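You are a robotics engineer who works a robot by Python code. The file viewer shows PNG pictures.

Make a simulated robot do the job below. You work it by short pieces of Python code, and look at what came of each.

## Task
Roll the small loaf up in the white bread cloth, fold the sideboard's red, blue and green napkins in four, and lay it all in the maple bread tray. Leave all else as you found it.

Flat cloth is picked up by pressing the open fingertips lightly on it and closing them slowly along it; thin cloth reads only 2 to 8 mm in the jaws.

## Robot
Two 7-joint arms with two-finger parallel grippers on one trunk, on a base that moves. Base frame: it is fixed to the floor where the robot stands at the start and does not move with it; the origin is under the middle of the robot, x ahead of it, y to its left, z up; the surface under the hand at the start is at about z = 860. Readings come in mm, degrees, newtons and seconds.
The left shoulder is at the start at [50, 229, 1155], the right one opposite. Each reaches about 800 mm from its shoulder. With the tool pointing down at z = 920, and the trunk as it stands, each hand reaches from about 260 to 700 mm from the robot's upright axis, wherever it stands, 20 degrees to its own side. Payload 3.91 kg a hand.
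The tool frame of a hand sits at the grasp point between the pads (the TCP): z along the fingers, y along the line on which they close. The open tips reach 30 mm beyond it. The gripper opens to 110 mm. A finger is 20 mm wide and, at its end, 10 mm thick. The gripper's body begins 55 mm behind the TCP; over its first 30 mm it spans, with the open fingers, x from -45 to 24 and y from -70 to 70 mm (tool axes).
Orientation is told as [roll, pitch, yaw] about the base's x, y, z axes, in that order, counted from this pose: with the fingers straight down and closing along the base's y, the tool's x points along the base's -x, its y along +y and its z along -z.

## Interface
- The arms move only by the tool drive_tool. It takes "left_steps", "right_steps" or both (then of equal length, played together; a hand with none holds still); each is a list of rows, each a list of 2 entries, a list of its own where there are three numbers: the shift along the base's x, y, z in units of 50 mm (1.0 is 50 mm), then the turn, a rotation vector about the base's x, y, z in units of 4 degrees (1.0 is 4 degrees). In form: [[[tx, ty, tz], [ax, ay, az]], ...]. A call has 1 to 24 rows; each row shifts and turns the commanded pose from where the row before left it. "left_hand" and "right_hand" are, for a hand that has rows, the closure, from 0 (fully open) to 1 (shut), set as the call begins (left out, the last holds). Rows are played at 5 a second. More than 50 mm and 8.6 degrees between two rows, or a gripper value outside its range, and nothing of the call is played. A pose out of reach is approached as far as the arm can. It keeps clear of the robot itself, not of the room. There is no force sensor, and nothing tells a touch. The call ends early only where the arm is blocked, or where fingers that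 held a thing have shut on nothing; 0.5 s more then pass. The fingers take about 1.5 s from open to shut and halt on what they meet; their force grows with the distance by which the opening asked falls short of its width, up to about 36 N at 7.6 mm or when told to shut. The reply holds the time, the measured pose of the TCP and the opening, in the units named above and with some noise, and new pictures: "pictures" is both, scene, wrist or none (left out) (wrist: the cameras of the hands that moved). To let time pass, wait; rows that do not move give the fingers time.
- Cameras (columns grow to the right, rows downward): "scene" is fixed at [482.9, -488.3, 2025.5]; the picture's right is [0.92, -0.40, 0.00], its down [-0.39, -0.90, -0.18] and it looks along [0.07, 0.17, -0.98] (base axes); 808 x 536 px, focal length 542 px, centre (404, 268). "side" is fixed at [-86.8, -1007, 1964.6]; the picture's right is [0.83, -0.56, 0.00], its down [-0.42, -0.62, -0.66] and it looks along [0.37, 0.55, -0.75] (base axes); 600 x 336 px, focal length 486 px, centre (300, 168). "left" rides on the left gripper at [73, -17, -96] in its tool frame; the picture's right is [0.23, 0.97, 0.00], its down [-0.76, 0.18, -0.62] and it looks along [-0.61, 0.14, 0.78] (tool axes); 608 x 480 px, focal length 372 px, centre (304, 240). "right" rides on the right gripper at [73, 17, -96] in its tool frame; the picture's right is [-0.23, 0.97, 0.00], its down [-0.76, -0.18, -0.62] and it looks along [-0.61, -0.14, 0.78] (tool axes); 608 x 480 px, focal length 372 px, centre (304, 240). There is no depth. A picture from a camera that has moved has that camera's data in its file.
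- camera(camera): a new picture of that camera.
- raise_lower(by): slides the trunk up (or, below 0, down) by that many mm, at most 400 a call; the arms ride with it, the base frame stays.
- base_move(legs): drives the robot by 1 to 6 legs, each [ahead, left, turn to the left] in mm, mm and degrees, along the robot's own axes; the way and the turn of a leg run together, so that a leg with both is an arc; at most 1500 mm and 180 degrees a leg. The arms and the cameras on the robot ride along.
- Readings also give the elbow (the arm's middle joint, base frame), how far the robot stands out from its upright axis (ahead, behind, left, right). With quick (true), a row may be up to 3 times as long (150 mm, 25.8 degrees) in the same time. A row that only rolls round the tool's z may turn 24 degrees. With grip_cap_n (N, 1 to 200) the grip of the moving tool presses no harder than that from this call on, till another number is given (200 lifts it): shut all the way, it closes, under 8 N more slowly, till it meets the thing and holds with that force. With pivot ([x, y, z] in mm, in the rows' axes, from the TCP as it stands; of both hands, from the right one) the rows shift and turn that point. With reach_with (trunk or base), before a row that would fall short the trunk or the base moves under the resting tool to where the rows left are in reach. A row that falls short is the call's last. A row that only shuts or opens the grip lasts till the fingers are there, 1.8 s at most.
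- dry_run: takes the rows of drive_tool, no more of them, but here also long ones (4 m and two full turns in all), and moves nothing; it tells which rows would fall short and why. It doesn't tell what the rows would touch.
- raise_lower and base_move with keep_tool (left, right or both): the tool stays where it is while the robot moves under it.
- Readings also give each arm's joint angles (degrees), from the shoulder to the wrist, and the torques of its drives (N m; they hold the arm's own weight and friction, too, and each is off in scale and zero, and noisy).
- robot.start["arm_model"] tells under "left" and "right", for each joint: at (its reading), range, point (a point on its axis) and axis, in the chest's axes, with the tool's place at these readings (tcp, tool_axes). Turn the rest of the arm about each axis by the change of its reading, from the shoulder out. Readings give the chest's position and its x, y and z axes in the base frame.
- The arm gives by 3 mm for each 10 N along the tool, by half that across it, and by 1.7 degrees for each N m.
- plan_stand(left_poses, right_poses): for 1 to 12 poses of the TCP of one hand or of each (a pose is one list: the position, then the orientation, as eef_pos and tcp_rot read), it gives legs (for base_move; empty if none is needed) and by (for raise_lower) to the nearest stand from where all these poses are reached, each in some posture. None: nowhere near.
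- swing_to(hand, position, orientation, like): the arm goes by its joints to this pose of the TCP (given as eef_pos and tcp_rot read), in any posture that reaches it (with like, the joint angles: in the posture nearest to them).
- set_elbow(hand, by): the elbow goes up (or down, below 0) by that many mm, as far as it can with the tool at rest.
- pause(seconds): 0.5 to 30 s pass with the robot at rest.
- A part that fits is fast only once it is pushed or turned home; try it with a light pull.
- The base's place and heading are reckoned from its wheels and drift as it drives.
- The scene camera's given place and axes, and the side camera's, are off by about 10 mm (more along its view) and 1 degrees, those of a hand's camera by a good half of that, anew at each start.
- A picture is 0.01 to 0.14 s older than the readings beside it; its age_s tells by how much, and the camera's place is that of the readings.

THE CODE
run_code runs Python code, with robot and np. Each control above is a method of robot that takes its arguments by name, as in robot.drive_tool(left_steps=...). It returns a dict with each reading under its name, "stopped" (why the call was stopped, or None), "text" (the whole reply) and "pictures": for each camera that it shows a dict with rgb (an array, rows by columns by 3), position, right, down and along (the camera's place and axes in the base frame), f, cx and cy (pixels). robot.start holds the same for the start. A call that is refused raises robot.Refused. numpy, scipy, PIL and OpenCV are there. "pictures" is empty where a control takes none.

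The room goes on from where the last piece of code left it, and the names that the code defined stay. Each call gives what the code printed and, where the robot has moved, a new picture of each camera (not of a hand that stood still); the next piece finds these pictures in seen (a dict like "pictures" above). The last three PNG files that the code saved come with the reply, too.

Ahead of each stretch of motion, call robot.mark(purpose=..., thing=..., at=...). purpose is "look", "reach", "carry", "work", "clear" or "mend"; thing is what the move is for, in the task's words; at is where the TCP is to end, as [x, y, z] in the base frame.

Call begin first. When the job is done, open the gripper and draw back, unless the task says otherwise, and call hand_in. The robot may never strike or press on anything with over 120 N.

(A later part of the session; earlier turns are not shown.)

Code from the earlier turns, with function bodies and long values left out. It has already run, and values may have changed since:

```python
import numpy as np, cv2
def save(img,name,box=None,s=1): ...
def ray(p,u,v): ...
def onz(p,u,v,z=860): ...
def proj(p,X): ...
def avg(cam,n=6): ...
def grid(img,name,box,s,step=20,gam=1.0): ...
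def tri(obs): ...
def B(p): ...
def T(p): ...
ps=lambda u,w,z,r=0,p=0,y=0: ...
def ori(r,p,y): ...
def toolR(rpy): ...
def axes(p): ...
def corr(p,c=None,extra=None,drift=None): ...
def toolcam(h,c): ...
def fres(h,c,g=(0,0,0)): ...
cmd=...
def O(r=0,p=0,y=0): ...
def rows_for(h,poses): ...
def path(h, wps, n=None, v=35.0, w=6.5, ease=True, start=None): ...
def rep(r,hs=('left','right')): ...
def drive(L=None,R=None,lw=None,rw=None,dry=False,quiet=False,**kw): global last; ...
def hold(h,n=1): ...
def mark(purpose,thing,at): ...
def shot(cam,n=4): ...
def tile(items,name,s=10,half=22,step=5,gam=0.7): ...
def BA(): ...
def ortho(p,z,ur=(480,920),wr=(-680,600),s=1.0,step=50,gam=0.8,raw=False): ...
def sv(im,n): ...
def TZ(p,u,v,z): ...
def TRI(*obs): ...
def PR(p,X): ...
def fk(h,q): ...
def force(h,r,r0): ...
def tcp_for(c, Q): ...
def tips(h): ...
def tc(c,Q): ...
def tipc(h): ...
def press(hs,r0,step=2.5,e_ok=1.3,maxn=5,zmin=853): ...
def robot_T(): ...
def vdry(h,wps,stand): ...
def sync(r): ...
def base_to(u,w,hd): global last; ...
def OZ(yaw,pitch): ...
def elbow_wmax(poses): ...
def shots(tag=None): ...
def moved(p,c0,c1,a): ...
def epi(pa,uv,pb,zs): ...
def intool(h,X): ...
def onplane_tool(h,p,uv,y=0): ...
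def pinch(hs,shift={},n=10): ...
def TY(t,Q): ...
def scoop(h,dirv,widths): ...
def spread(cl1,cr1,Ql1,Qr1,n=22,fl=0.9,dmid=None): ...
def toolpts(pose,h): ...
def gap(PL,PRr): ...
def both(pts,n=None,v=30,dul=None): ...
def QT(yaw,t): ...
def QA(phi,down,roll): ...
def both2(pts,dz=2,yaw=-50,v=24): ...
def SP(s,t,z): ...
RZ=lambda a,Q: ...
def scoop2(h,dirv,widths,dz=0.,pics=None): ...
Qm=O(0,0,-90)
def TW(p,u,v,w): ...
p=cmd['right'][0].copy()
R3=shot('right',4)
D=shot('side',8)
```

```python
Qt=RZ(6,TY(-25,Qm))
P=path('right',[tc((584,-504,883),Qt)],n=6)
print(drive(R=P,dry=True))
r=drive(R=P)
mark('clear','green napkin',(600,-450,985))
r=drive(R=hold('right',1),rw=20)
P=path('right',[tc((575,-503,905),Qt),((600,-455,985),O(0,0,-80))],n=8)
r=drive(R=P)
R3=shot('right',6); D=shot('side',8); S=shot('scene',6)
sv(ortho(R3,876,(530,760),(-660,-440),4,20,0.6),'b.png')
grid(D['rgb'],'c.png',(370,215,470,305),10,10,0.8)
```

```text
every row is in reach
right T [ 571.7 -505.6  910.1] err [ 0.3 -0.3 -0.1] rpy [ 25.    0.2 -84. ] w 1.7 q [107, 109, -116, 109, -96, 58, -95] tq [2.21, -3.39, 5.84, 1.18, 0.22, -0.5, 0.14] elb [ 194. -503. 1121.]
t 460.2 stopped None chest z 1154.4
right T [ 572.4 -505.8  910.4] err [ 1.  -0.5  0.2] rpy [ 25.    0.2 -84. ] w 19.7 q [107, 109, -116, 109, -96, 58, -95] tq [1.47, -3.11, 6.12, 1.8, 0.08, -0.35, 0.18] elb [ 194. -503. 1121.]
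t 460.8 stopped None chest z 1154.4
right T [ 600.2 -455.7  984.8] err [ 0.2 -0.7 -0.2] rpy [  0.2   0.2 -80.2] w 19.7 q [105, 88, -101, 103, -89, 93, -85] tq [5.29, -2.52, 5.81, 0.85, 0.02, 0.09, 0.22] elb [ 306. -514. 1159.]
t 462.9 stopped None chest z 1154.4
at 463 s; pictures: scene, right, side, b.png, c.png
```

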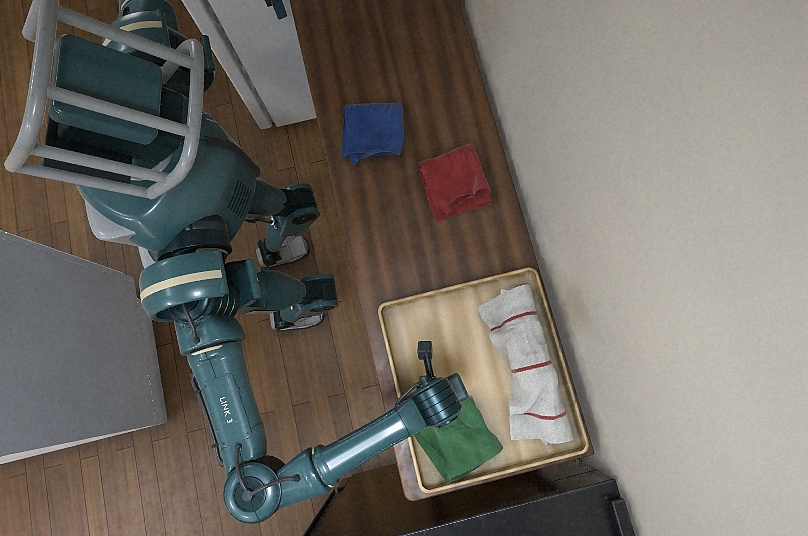

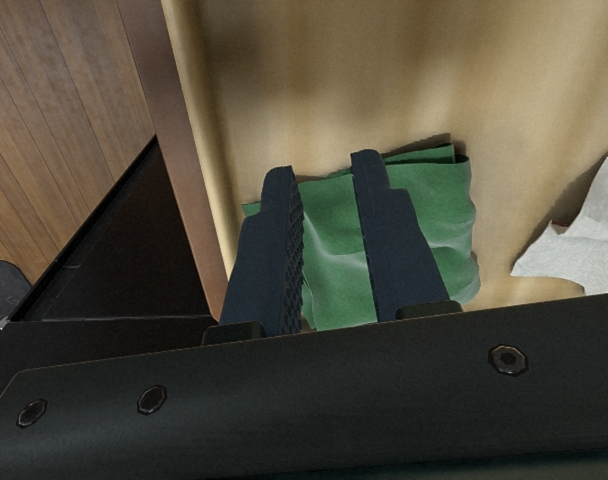

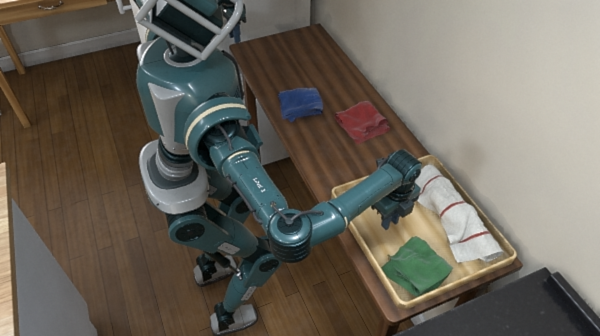

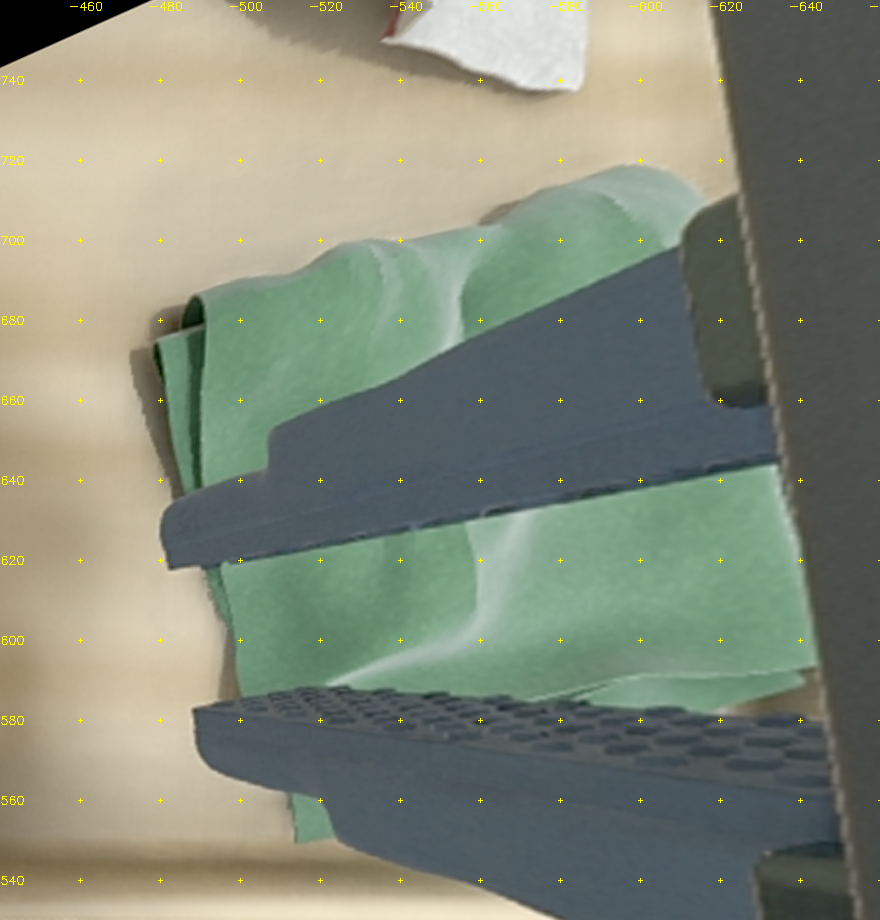

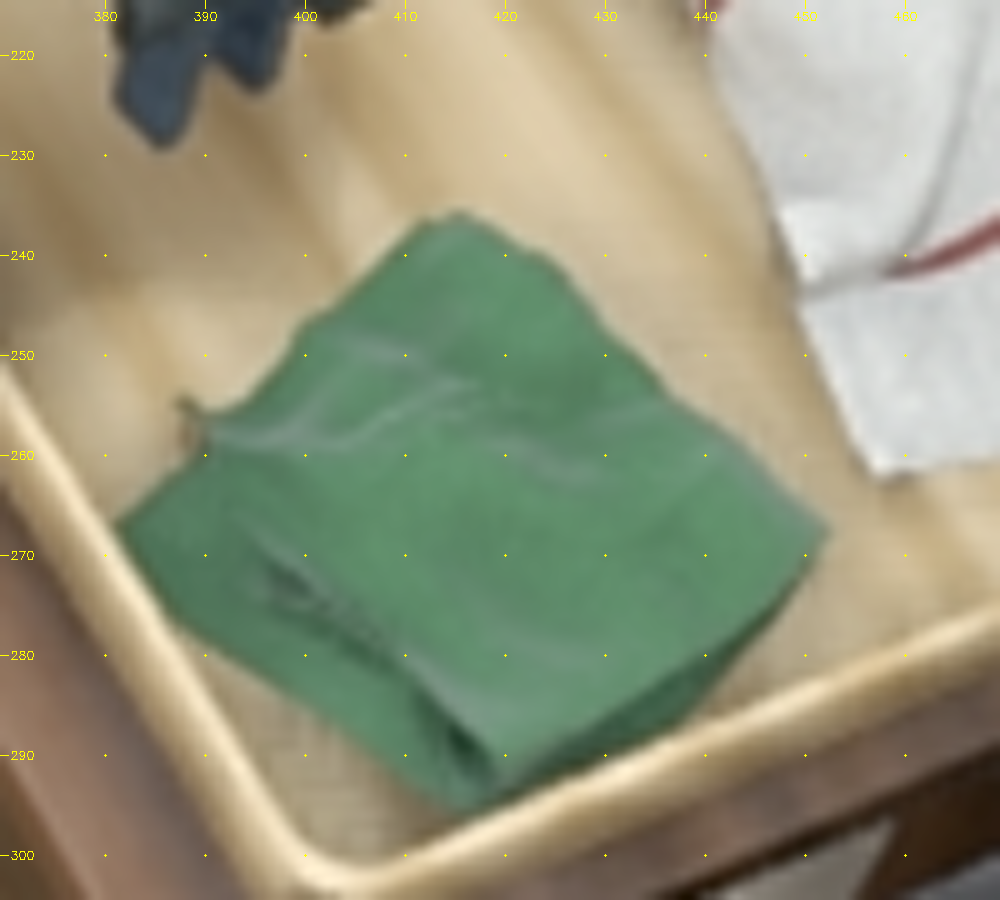

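```python
mark('reach','red napkin',(773,26,895))
Qr=RZ(7,O(-1.5,0,0))
P=path('right',[((680,-250,1005),O(0,0,-45)),((755,-30,985),O(-1,0,-3)),((773,26,950),Qr)],v=42,w=7.5)
print(len(P),drive(R=P,dry=True))
r=drive(R=P,rw=68)
R_=shot('right'); S=shot('scene',8); D=shot('side',8)
sv(ortho(R_,868,(680,880),(-120,100),4.5,20,0.7),'a.png')
sv(ortho(S,876,(520,780),(-660,-400),4,20,0.8),'b.png')
```

```text
16 every row is in reach
right T [773.6  25.7 949.4] err [ 0.6 -0.3 -0.6] rpy [-1.4  0.   6.9] w 67.9 q [94, 3, -100, 58, -83, 85, -132] tq [15.39, 0.84, 4.59, 0.05, -0.03, -0.05, 0.22] elb [ 584. -202. 1169.]
t 466.6 stopped None chest z 1153.9
at 467 s; pictures: scene, right, side, a.png, b.png
```

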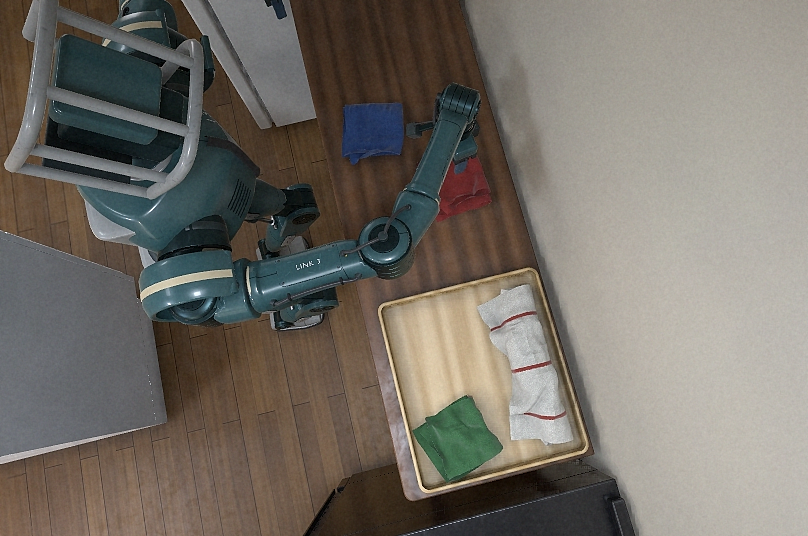

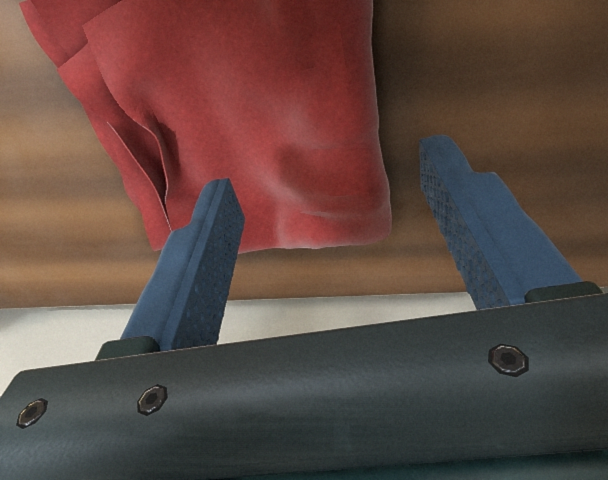

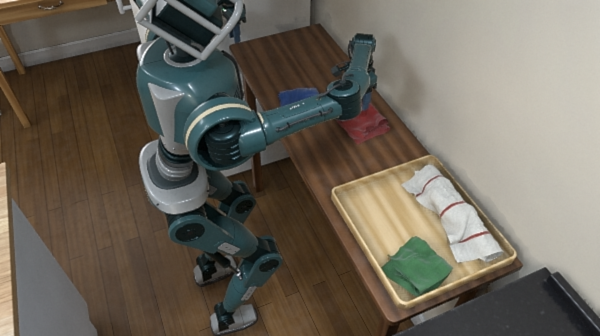

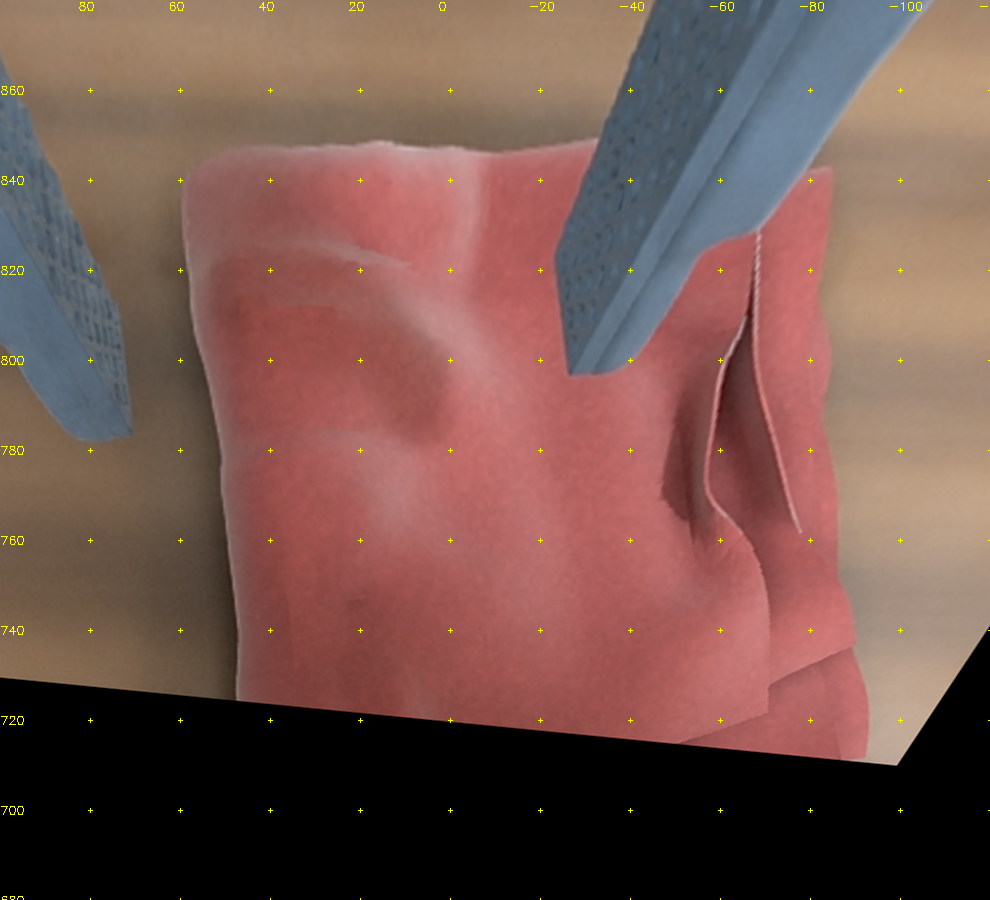

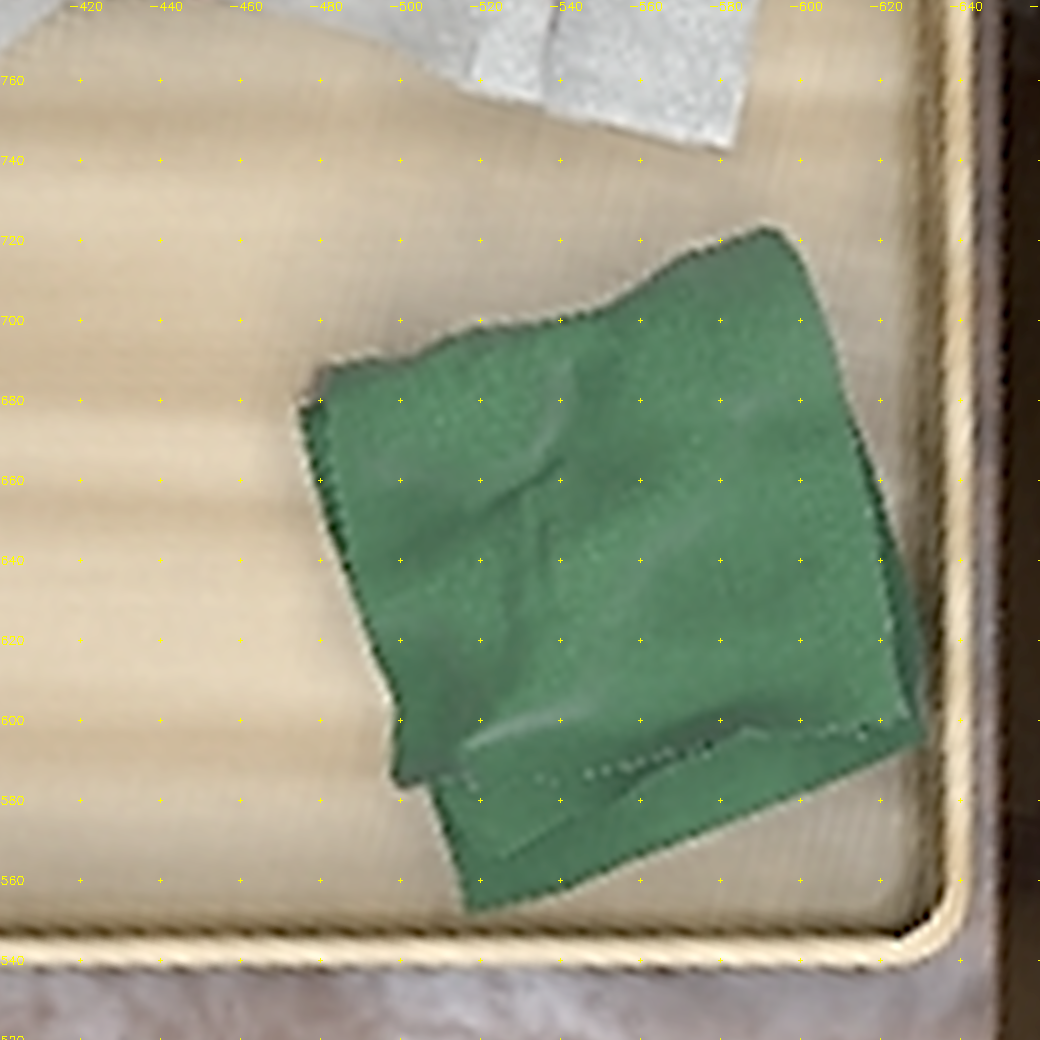

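```python
Qr=RZ(6,O(-1.5,0,0))
r=drive(R=path('right',[((776,25,915),Qr),((776,25,900),None)],n=4)); r0=r
r=press(['right'],r0,step=2.5,maxn=5)
R_=shot('right')
grid(R_['rgb'],'a.png',(60,0,560,340),2.2,40,0.8)
```

```text
right T [777.1  23.7 900.1] err [ 1.1 -1.3  0.1] rpy [-1.4  0.2  6.1] w 67.9 q [89, 2, -102, 56, -85, 81, -133] tq [15.1, -0.29, 4.5, 0.11, 0.0, -0.02, 0.22] elb [ 584. -197. 1143.]
t 467.8 stopped None chest z 1153.9
right tip z 867.5 F [-0.5  0.   1. ] err [ 1.1 -1.2 -0.6]
right tip z 865.0 F [-0.5  0.1  1.2] err [ 1.  -1.1  0.2]
right tip z 862.5 F [-1.2 -0.8  5.4] err [ 0.9 -0.9  2.4]
at 469 s; pictures: scene, right, side, a.png
```

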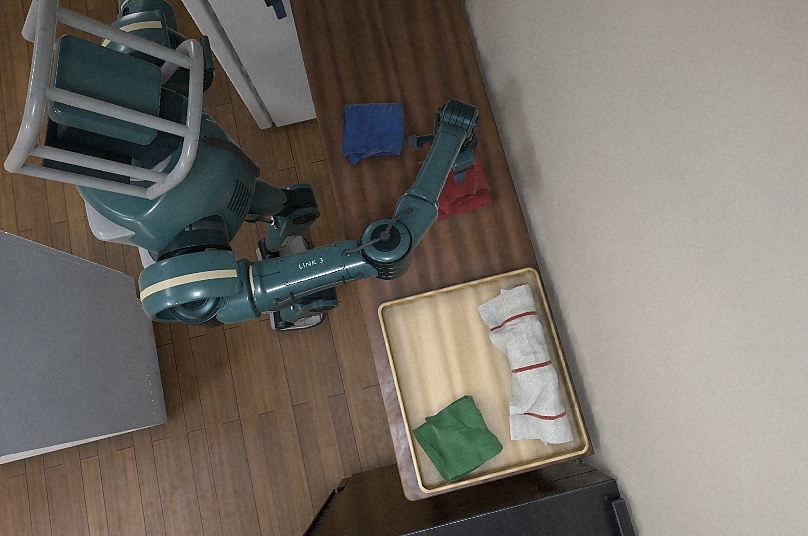

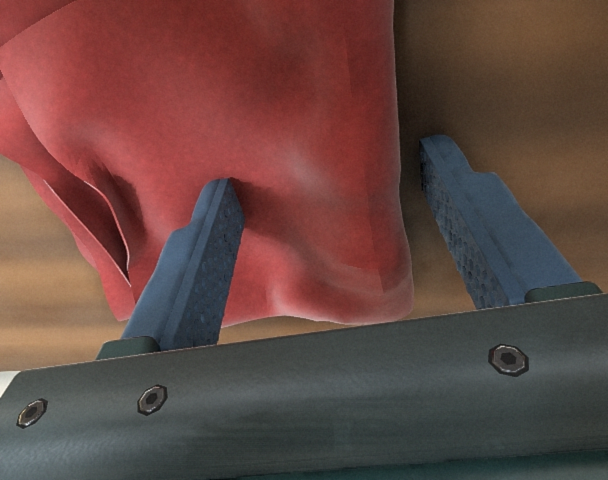

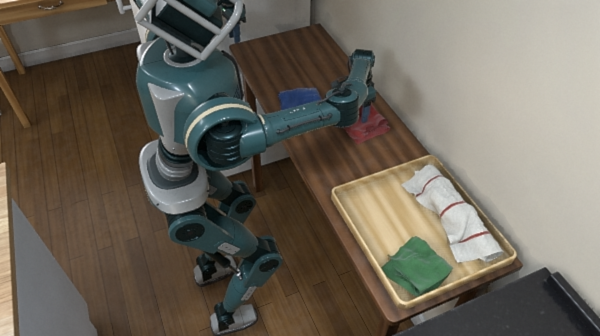

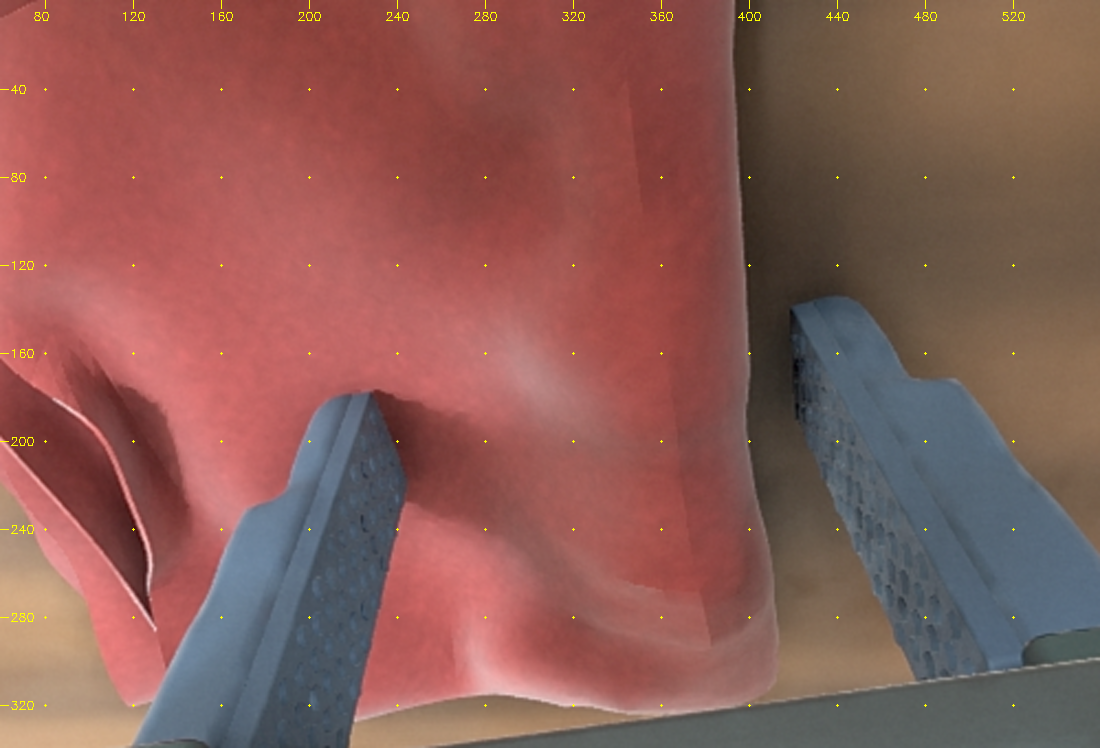

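```python
pics=[]
dv=(np.sin(np.radians(6)),-np.cos(np.radians(6)),0)
r=scoop2('right',dv,[52,37,23],dz=0.3,pics=pics)
sv(np.hstack(pics),'a.png')
```

```text
52 52.1 [ 1.  -0.4  2.3] [-0.  -1.1  4. ] None
37 36.2 [ 1.3 -0.7  2.7] [-1.2 -1.4  6.3] None
23 22.8 [0.8 0.3 2.9] [0.  1.1 5.6] None
at 472 s; pictures: scene, right, side, a.png
```

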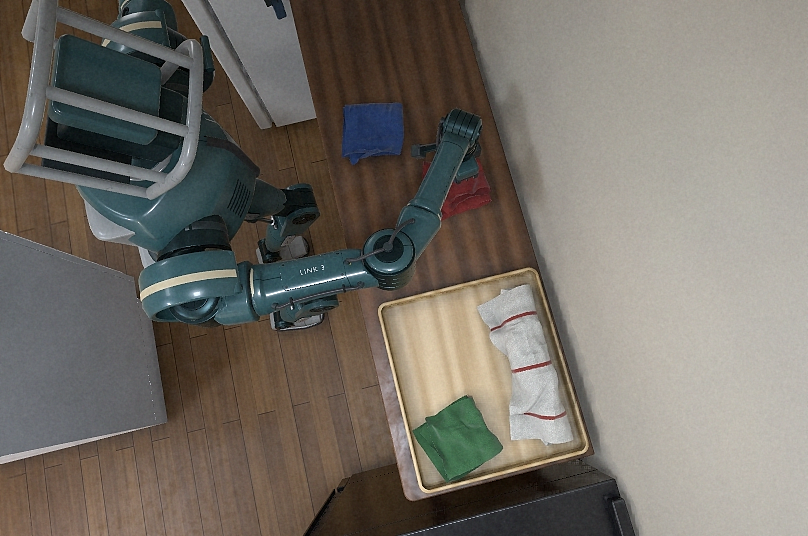

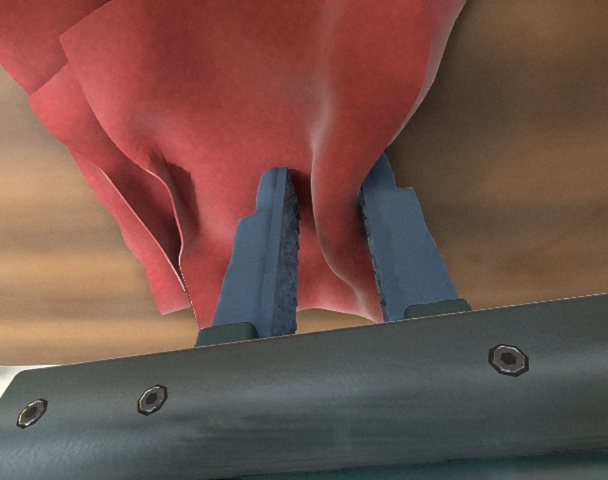

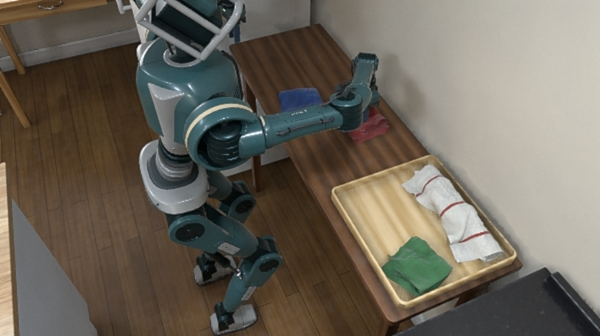

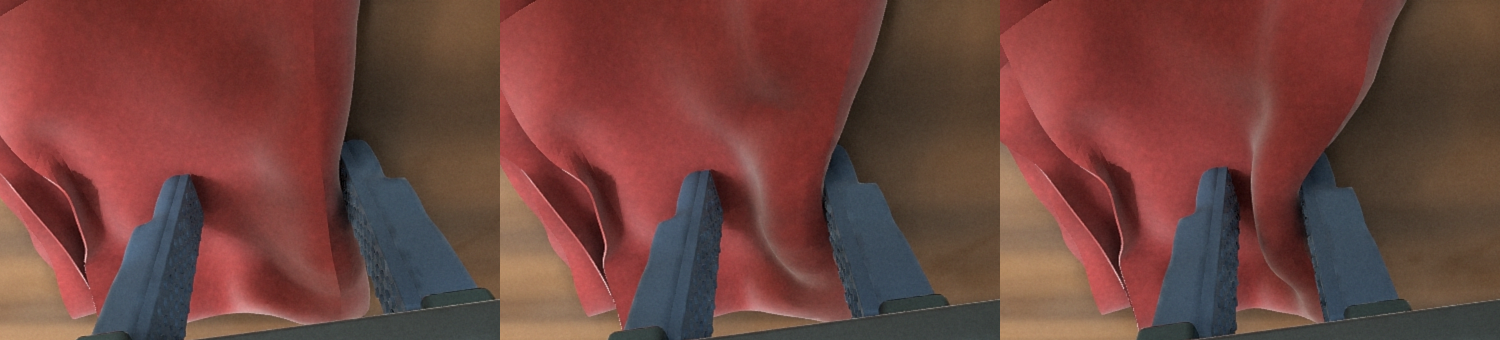

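```python
pics=[]
r=scoop2('right',dv,[13,0],dz=0.8,pics=pics)
rep(r,['right'])
if 3<r['right_gripper_width']<12:
    mark('carry','red napkin',(665,-335,904))
    p=cmd['right'][0].copy()
    r=drive(R=path('right',[((p[0],p[1]-2,915),None),((p[0],p[1]-12,960),O(0,0,6))],n=7))
    pics.append(shot('right',1)['rgb'][:340,60:560])
sv(np.hstack(pics),'a.png')
S=shot('scene'); grid(S['rgb'],'b.png',(390,100,520,240),6,20,0.7)
```

```text
13 13.9 [0.6 0.7 3.1] [0.7 2.5 4.5] None
0 10.1 [ 1.6 -0.   3.3] [-0.1  1.1  5.4] None
right T [780.9  -6.7 896.9] err [ 1.6 -0.   3.3] rpy [-1.2 -0.1  5.9] w 10.1 q [89, 7, -102, 60, -86, 80, -134] tq [12.4, 0.14, 2.81, -0.22, -0.08, 0.33, 0.22] elb [ 583. -223. 1143.]
t 473.3 stopped None chest z 1153.9
right T [779.8 -19.1 959.7] err [ 0.4 -0.4 -0.3] rpy [-0.3  0.   6. ] w 4.3 q [94, 11, -99, 64, -83, 85, -134] tq [15.31, -0.04, 5.04, -0.43, 0.11, 0.13, 0.14] elb [ 582. -243. 1174.]
t 475.2 stopped None chest z 1153.9
at 475 s; pictures: scene, right, side, a.png, b.png
```

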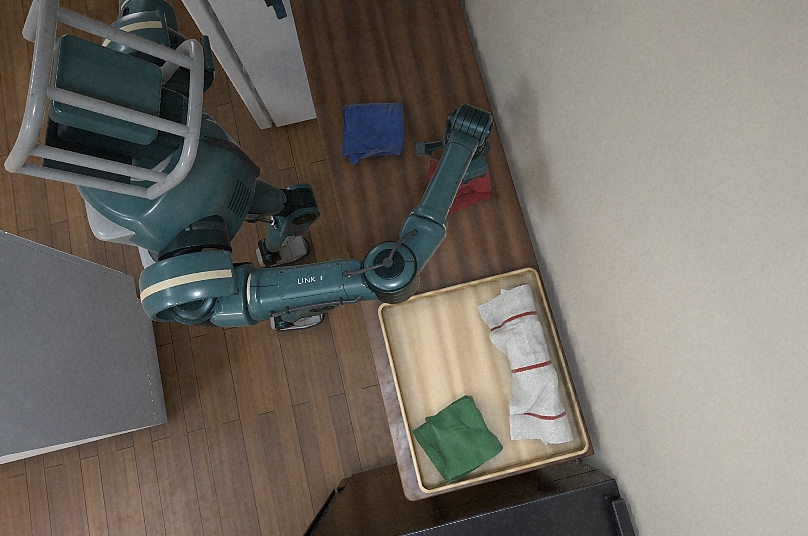

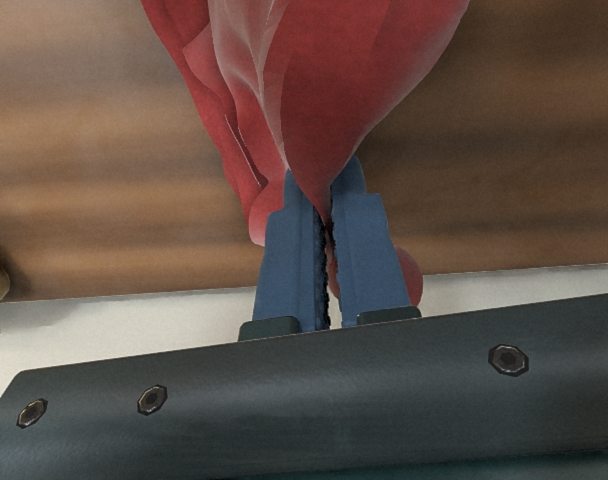

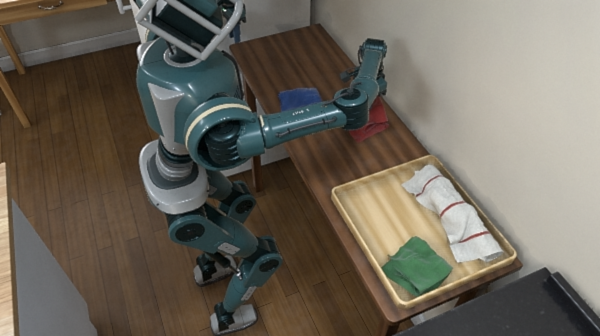

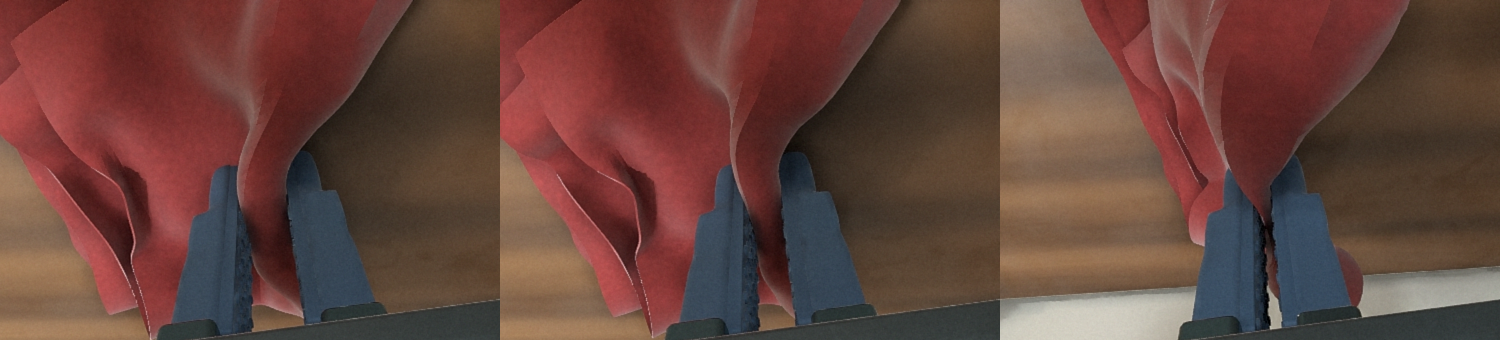

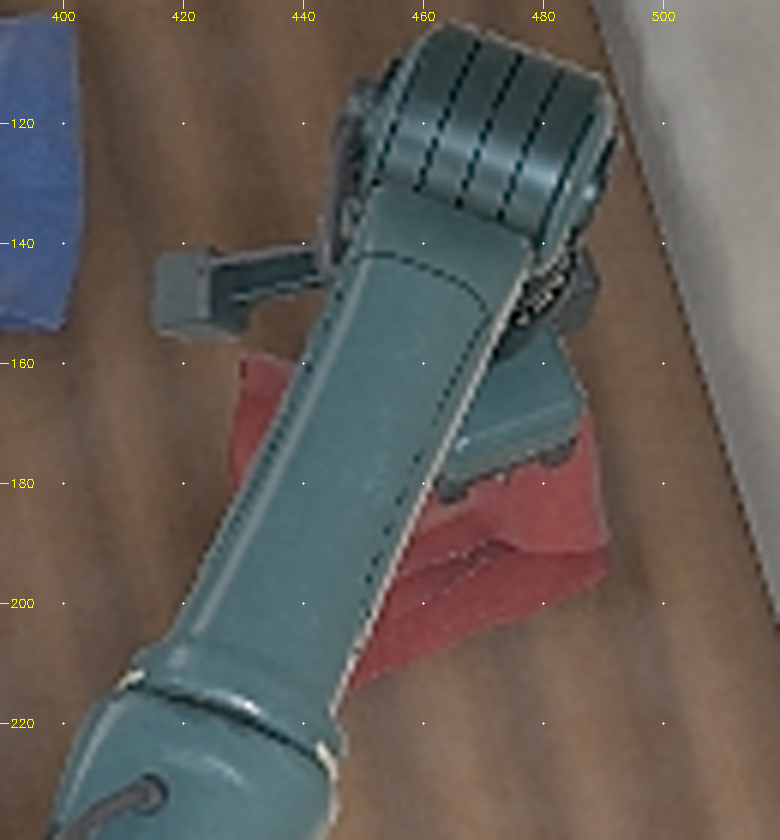

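```python
P=path('right',[((775,-30,1030),O(0,0,4)),((745,-70,1075),O(0,0,-8)),((660,-170,1080),O(0,0,-45)),((585,-320,1065),Qm)],v=30,w=6)
print(len(P),drive(R=P,dry=True))
P1=[x for x in P]
print([tuple(np.round(x[0])) for x in P])
grid(shot('right',6)['rgb'],'a.png',(120,0,500,340),3,20,0.7)
```

```text
23 every row is in reach
[(np.float64(779.0), np.float64(-19.0), np.float64(977.0)), (np.float64(778.0), np.float64(-22.0), np.float64(995.0)), (np.float64(777.0), np.float64(-25.0), np.float64(1014.0)), (np.float64(775.0), np.float64(-31.0), np.float64(1032.0)), (np.float64(767.0), np.float64(-42.0), np.float64(1052.0)), (np.float64(754.0), np.float64(-59.0), np.float64(1069.0)), (np.float64(741.0), np.float64(-75.0), np.float64(1075.0)), (np.float64(729.0), np.float64(-89.0), np.float64(1077.0)), (np.float64(715.0), np.float64(-104.0), np.float64(1078.0)), (np.float64(701.0), np.float64(-119.0), np.float64(1079.0)), (np.float64(687.0), np.float64(-134.0), np.float64(1080.0)), (np.float64(674.0), np.float64(-150.0), np.float64(1080.0)), (np.float64(662.0), np.float64(-167.0), np.float64(1080.0)), (np.float64(651.0), np.float64(-184.0), np.float64(1080.0)), (np.float64(641.0), np.float64(-201.0), np.float64(1079.0)), (np.float64(631.0), np.float64(-219.0), np.float64(1078.0)), (np.float64(622.0), np.float64(-236.0), np.float64(1076.0)), (np.float64(614.0), np.float64(-252.0), np.float64(1075.0)), (np.float64(606.0), np.float64(-268.0), np.float64(1073.0)), (np.float64(600.0), np.float64(-283.0), np.float64(1071.0)), (np.float64(594.0), np.float64(-296.0), np.float64(1069.0)), (np.float64(589.0), np.float64(-309.0), np.float64(1067.0)), (np.float64(585.0), np.float64(-320.0), np.float64(1065.0))]
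at 475 s; pictures: scene, side, a.png
```

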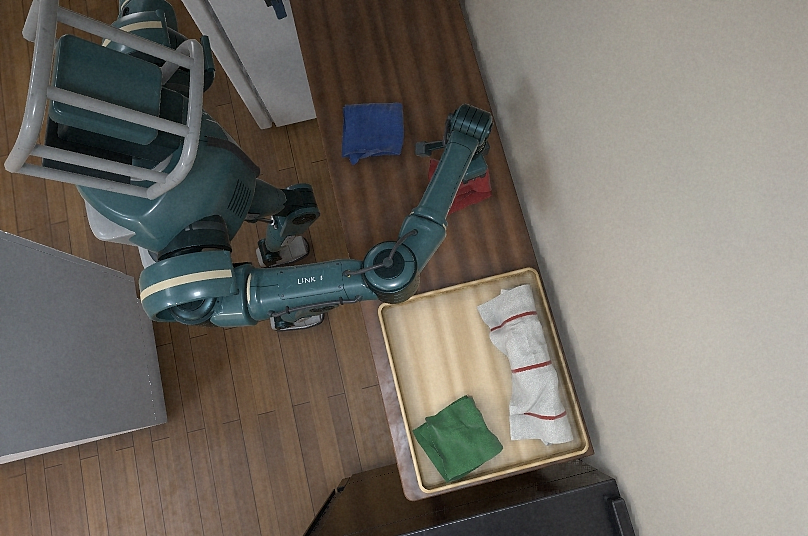

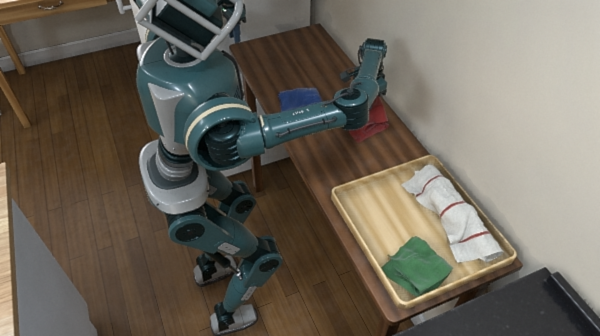

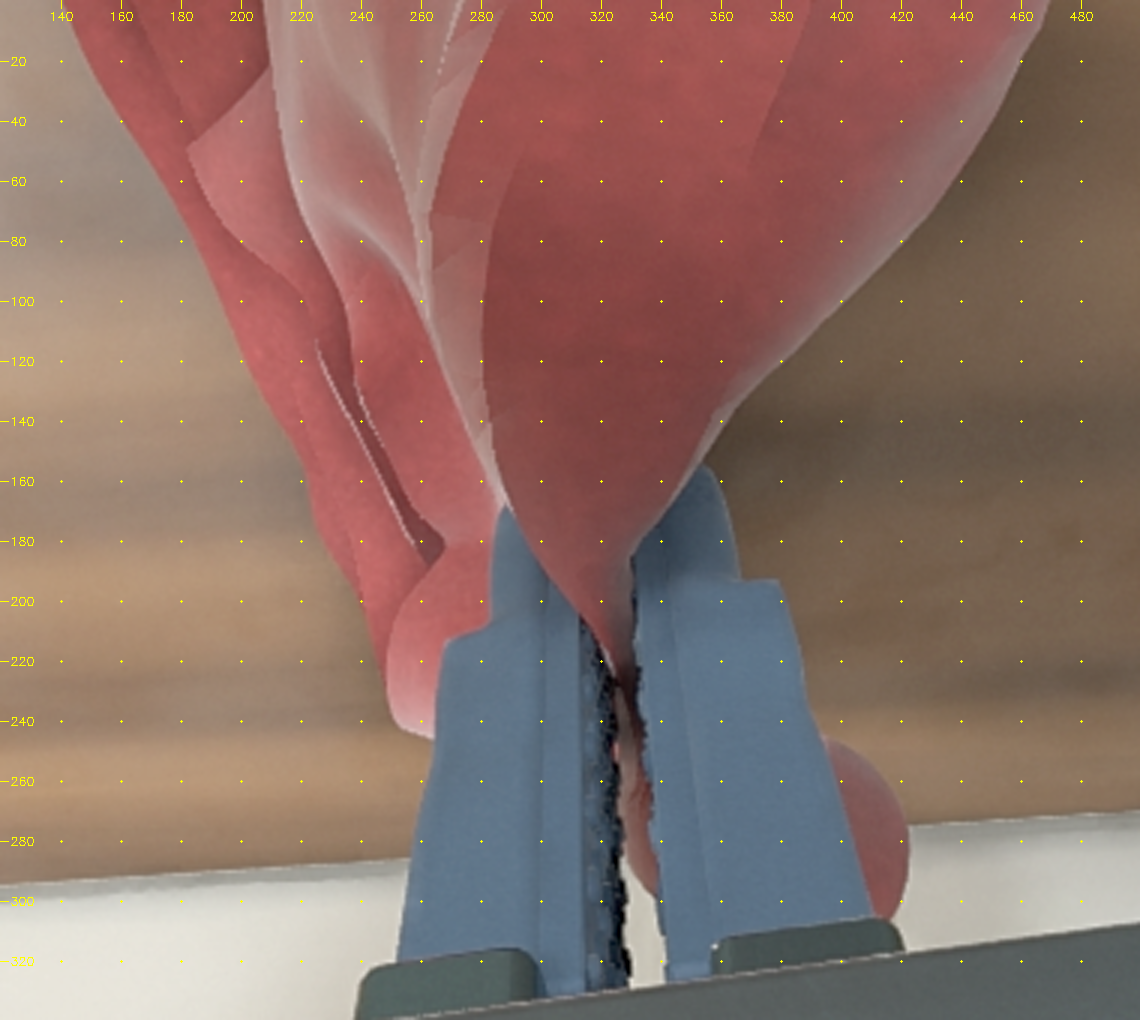

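```python
P=path('right',[((776,-28,1025),O(0,0,4)),((750,-65,1068),O(0,0,-8)),((690,-140,1075),O(0,0,-38))],v=28,w=6)
r=drive(R=P)
R_=shot('right'); D=shot('side',8); S=shot('scene',8)
grid(D['rgb'],'a.png',(300,70,440,190),7,20,0.8)
grid(S['rgb'],'b.png',(370,160,520,290),6,20,0.7)
```

```text
right T [ 690.4 -141.1 1074.9] err [ 0.4 -1.1 -0.1] rpy [  0.1   0.  -38.2] w 3.6 q [110, 39, -97, 97, -74, 94, -84] tq [12.39, -1.43, 5.64, -1.13, 0.14, 0.07, 0.23] elb [ 513. -383. 1238.]
t 478.0 stopped None chest z 1154.0
at 479 s; pictures: scene, right, side, a.png, b.png
```

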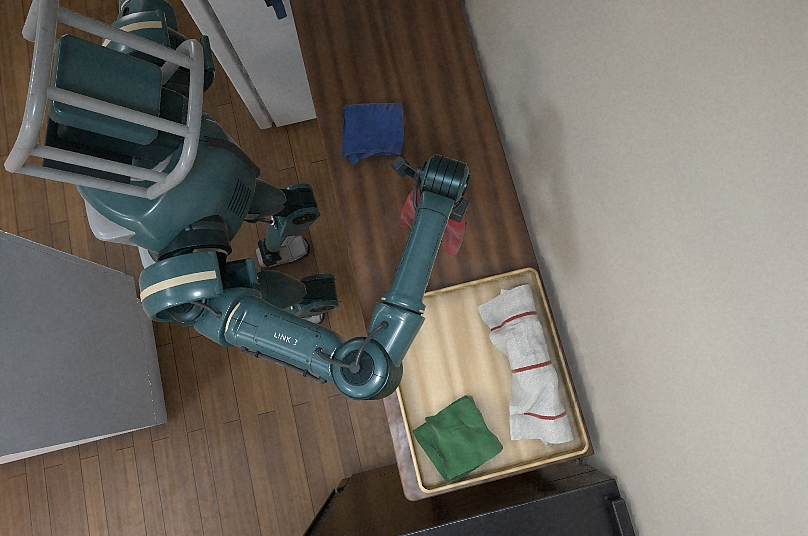

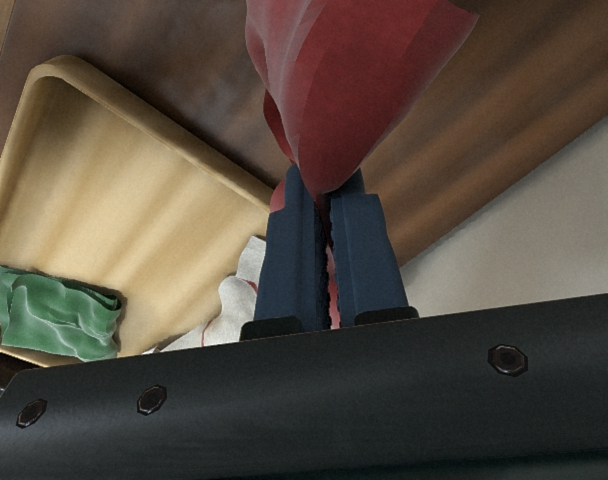

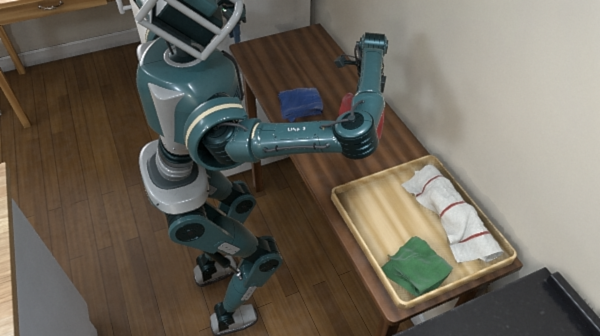

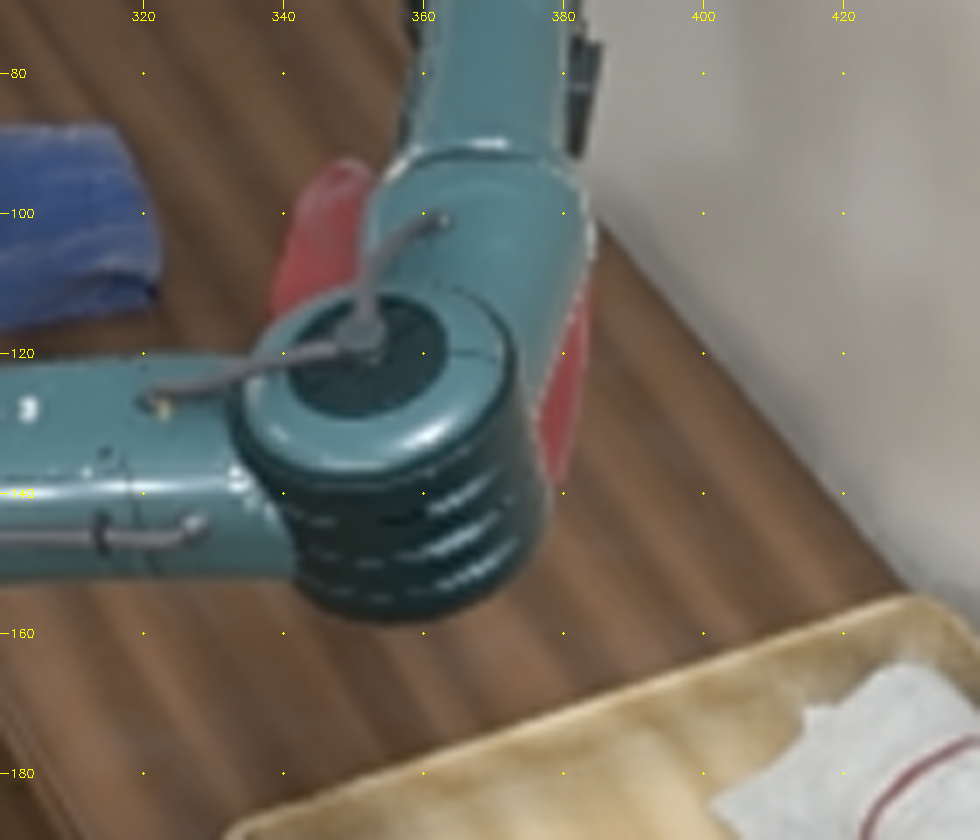

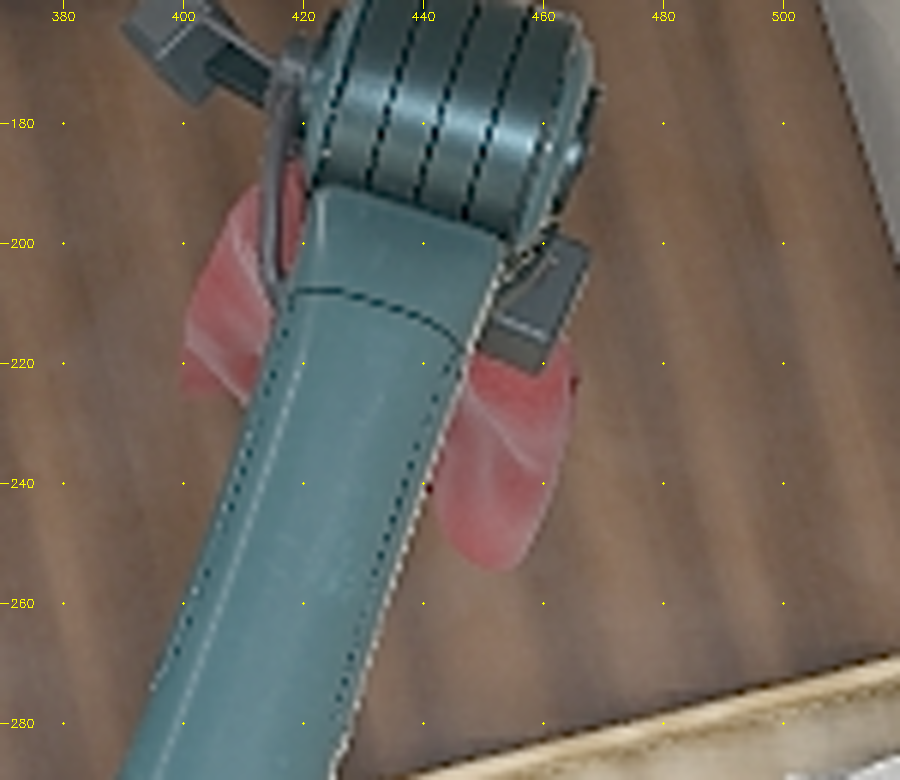

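```python
print([TW(D,379,139,w).tolist() for w in(-160,-175,-190)])
print([TZ(S,466,223,z).round().tolist() for z in(900,930,960)])
print(TRI((S,(466,223)),(D,(379,139))))
print([TZ(S,452,254,z).round().tolist() for z in(960,990,1020)],[TZ(S,400,224,z).round().tolist() for z in(900,930,960,990)])
```

```text
[[748.2, -160.0, 925.8], [736.8, -175.0, 944.3], [725.3, -190.0, 962.8]]
[[769.0, -126.0, 900.0], [763.0, -133.0, 930.0], [758.0, -140.0, 960.0]]
(array([ 773.7, -122.9,  881.8]), [array([1. , 0.4]), array([-0.7, -0.1])])
[[714.0, -196.0, 960.0], [710.0, -201.0, 990.0], [706.0, -207.0, 1020.0]] [[630.0, -94.0, 900.0], [629.0, -102.0, 930.0], [627.0, -110.0, 960.0], [626.0, -118.0, 990.0]]
at 479 s; pictures: none, as the robot has not moved
```

```python
Pa=path('right',[tc((610,-255,1042),O(0,0,-75)),tc((560,-338,1020),TY(10,Qm))],n=10,ease=False)
Pb=path('right',[tc((558,-341,1000),TY(18,Qm)),tc((610,-341,975),TY(20,Qm)),tc((660,-341,938),TY(15,Qm)),tc((692,-341,902),TY(8,Qm)),tc((703,-341,882),Qm)],n=14,start=Pa[-1],v=14,w=5)
P=Pa+Pb
t=drive(R=P,dry=True); print(t)
if t.startswith('every'):
    r=drive(R=P); r0=r
    R_=shot('right'); D=shot('side'); S=shot('scene')
    grid(D['rgb'],'a.png',(320,140,480,300),6,20,0.8)
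    sv(ortho(R_,875,(520,800),(-470,-230),3.5,20,0.7),'b.png')
```

```text
every row is in reach
right T [ 703.7 -341.2  912.6] err [ 0.7 -0.2  0.6] rpy [ -0.1  -0.2 -90.1] w 3.6 q [99, 61, -112, 92, -86, 76, -60] tq [9.51, -1.0, 5.36, -0.33, 0.03, 0.02, 0.14] elb [ 440. -466. 1172.]
t 484.2 stopped None chest z 1152.4
at 484 s; pictures: scene, right, side, a.png, b.png
```

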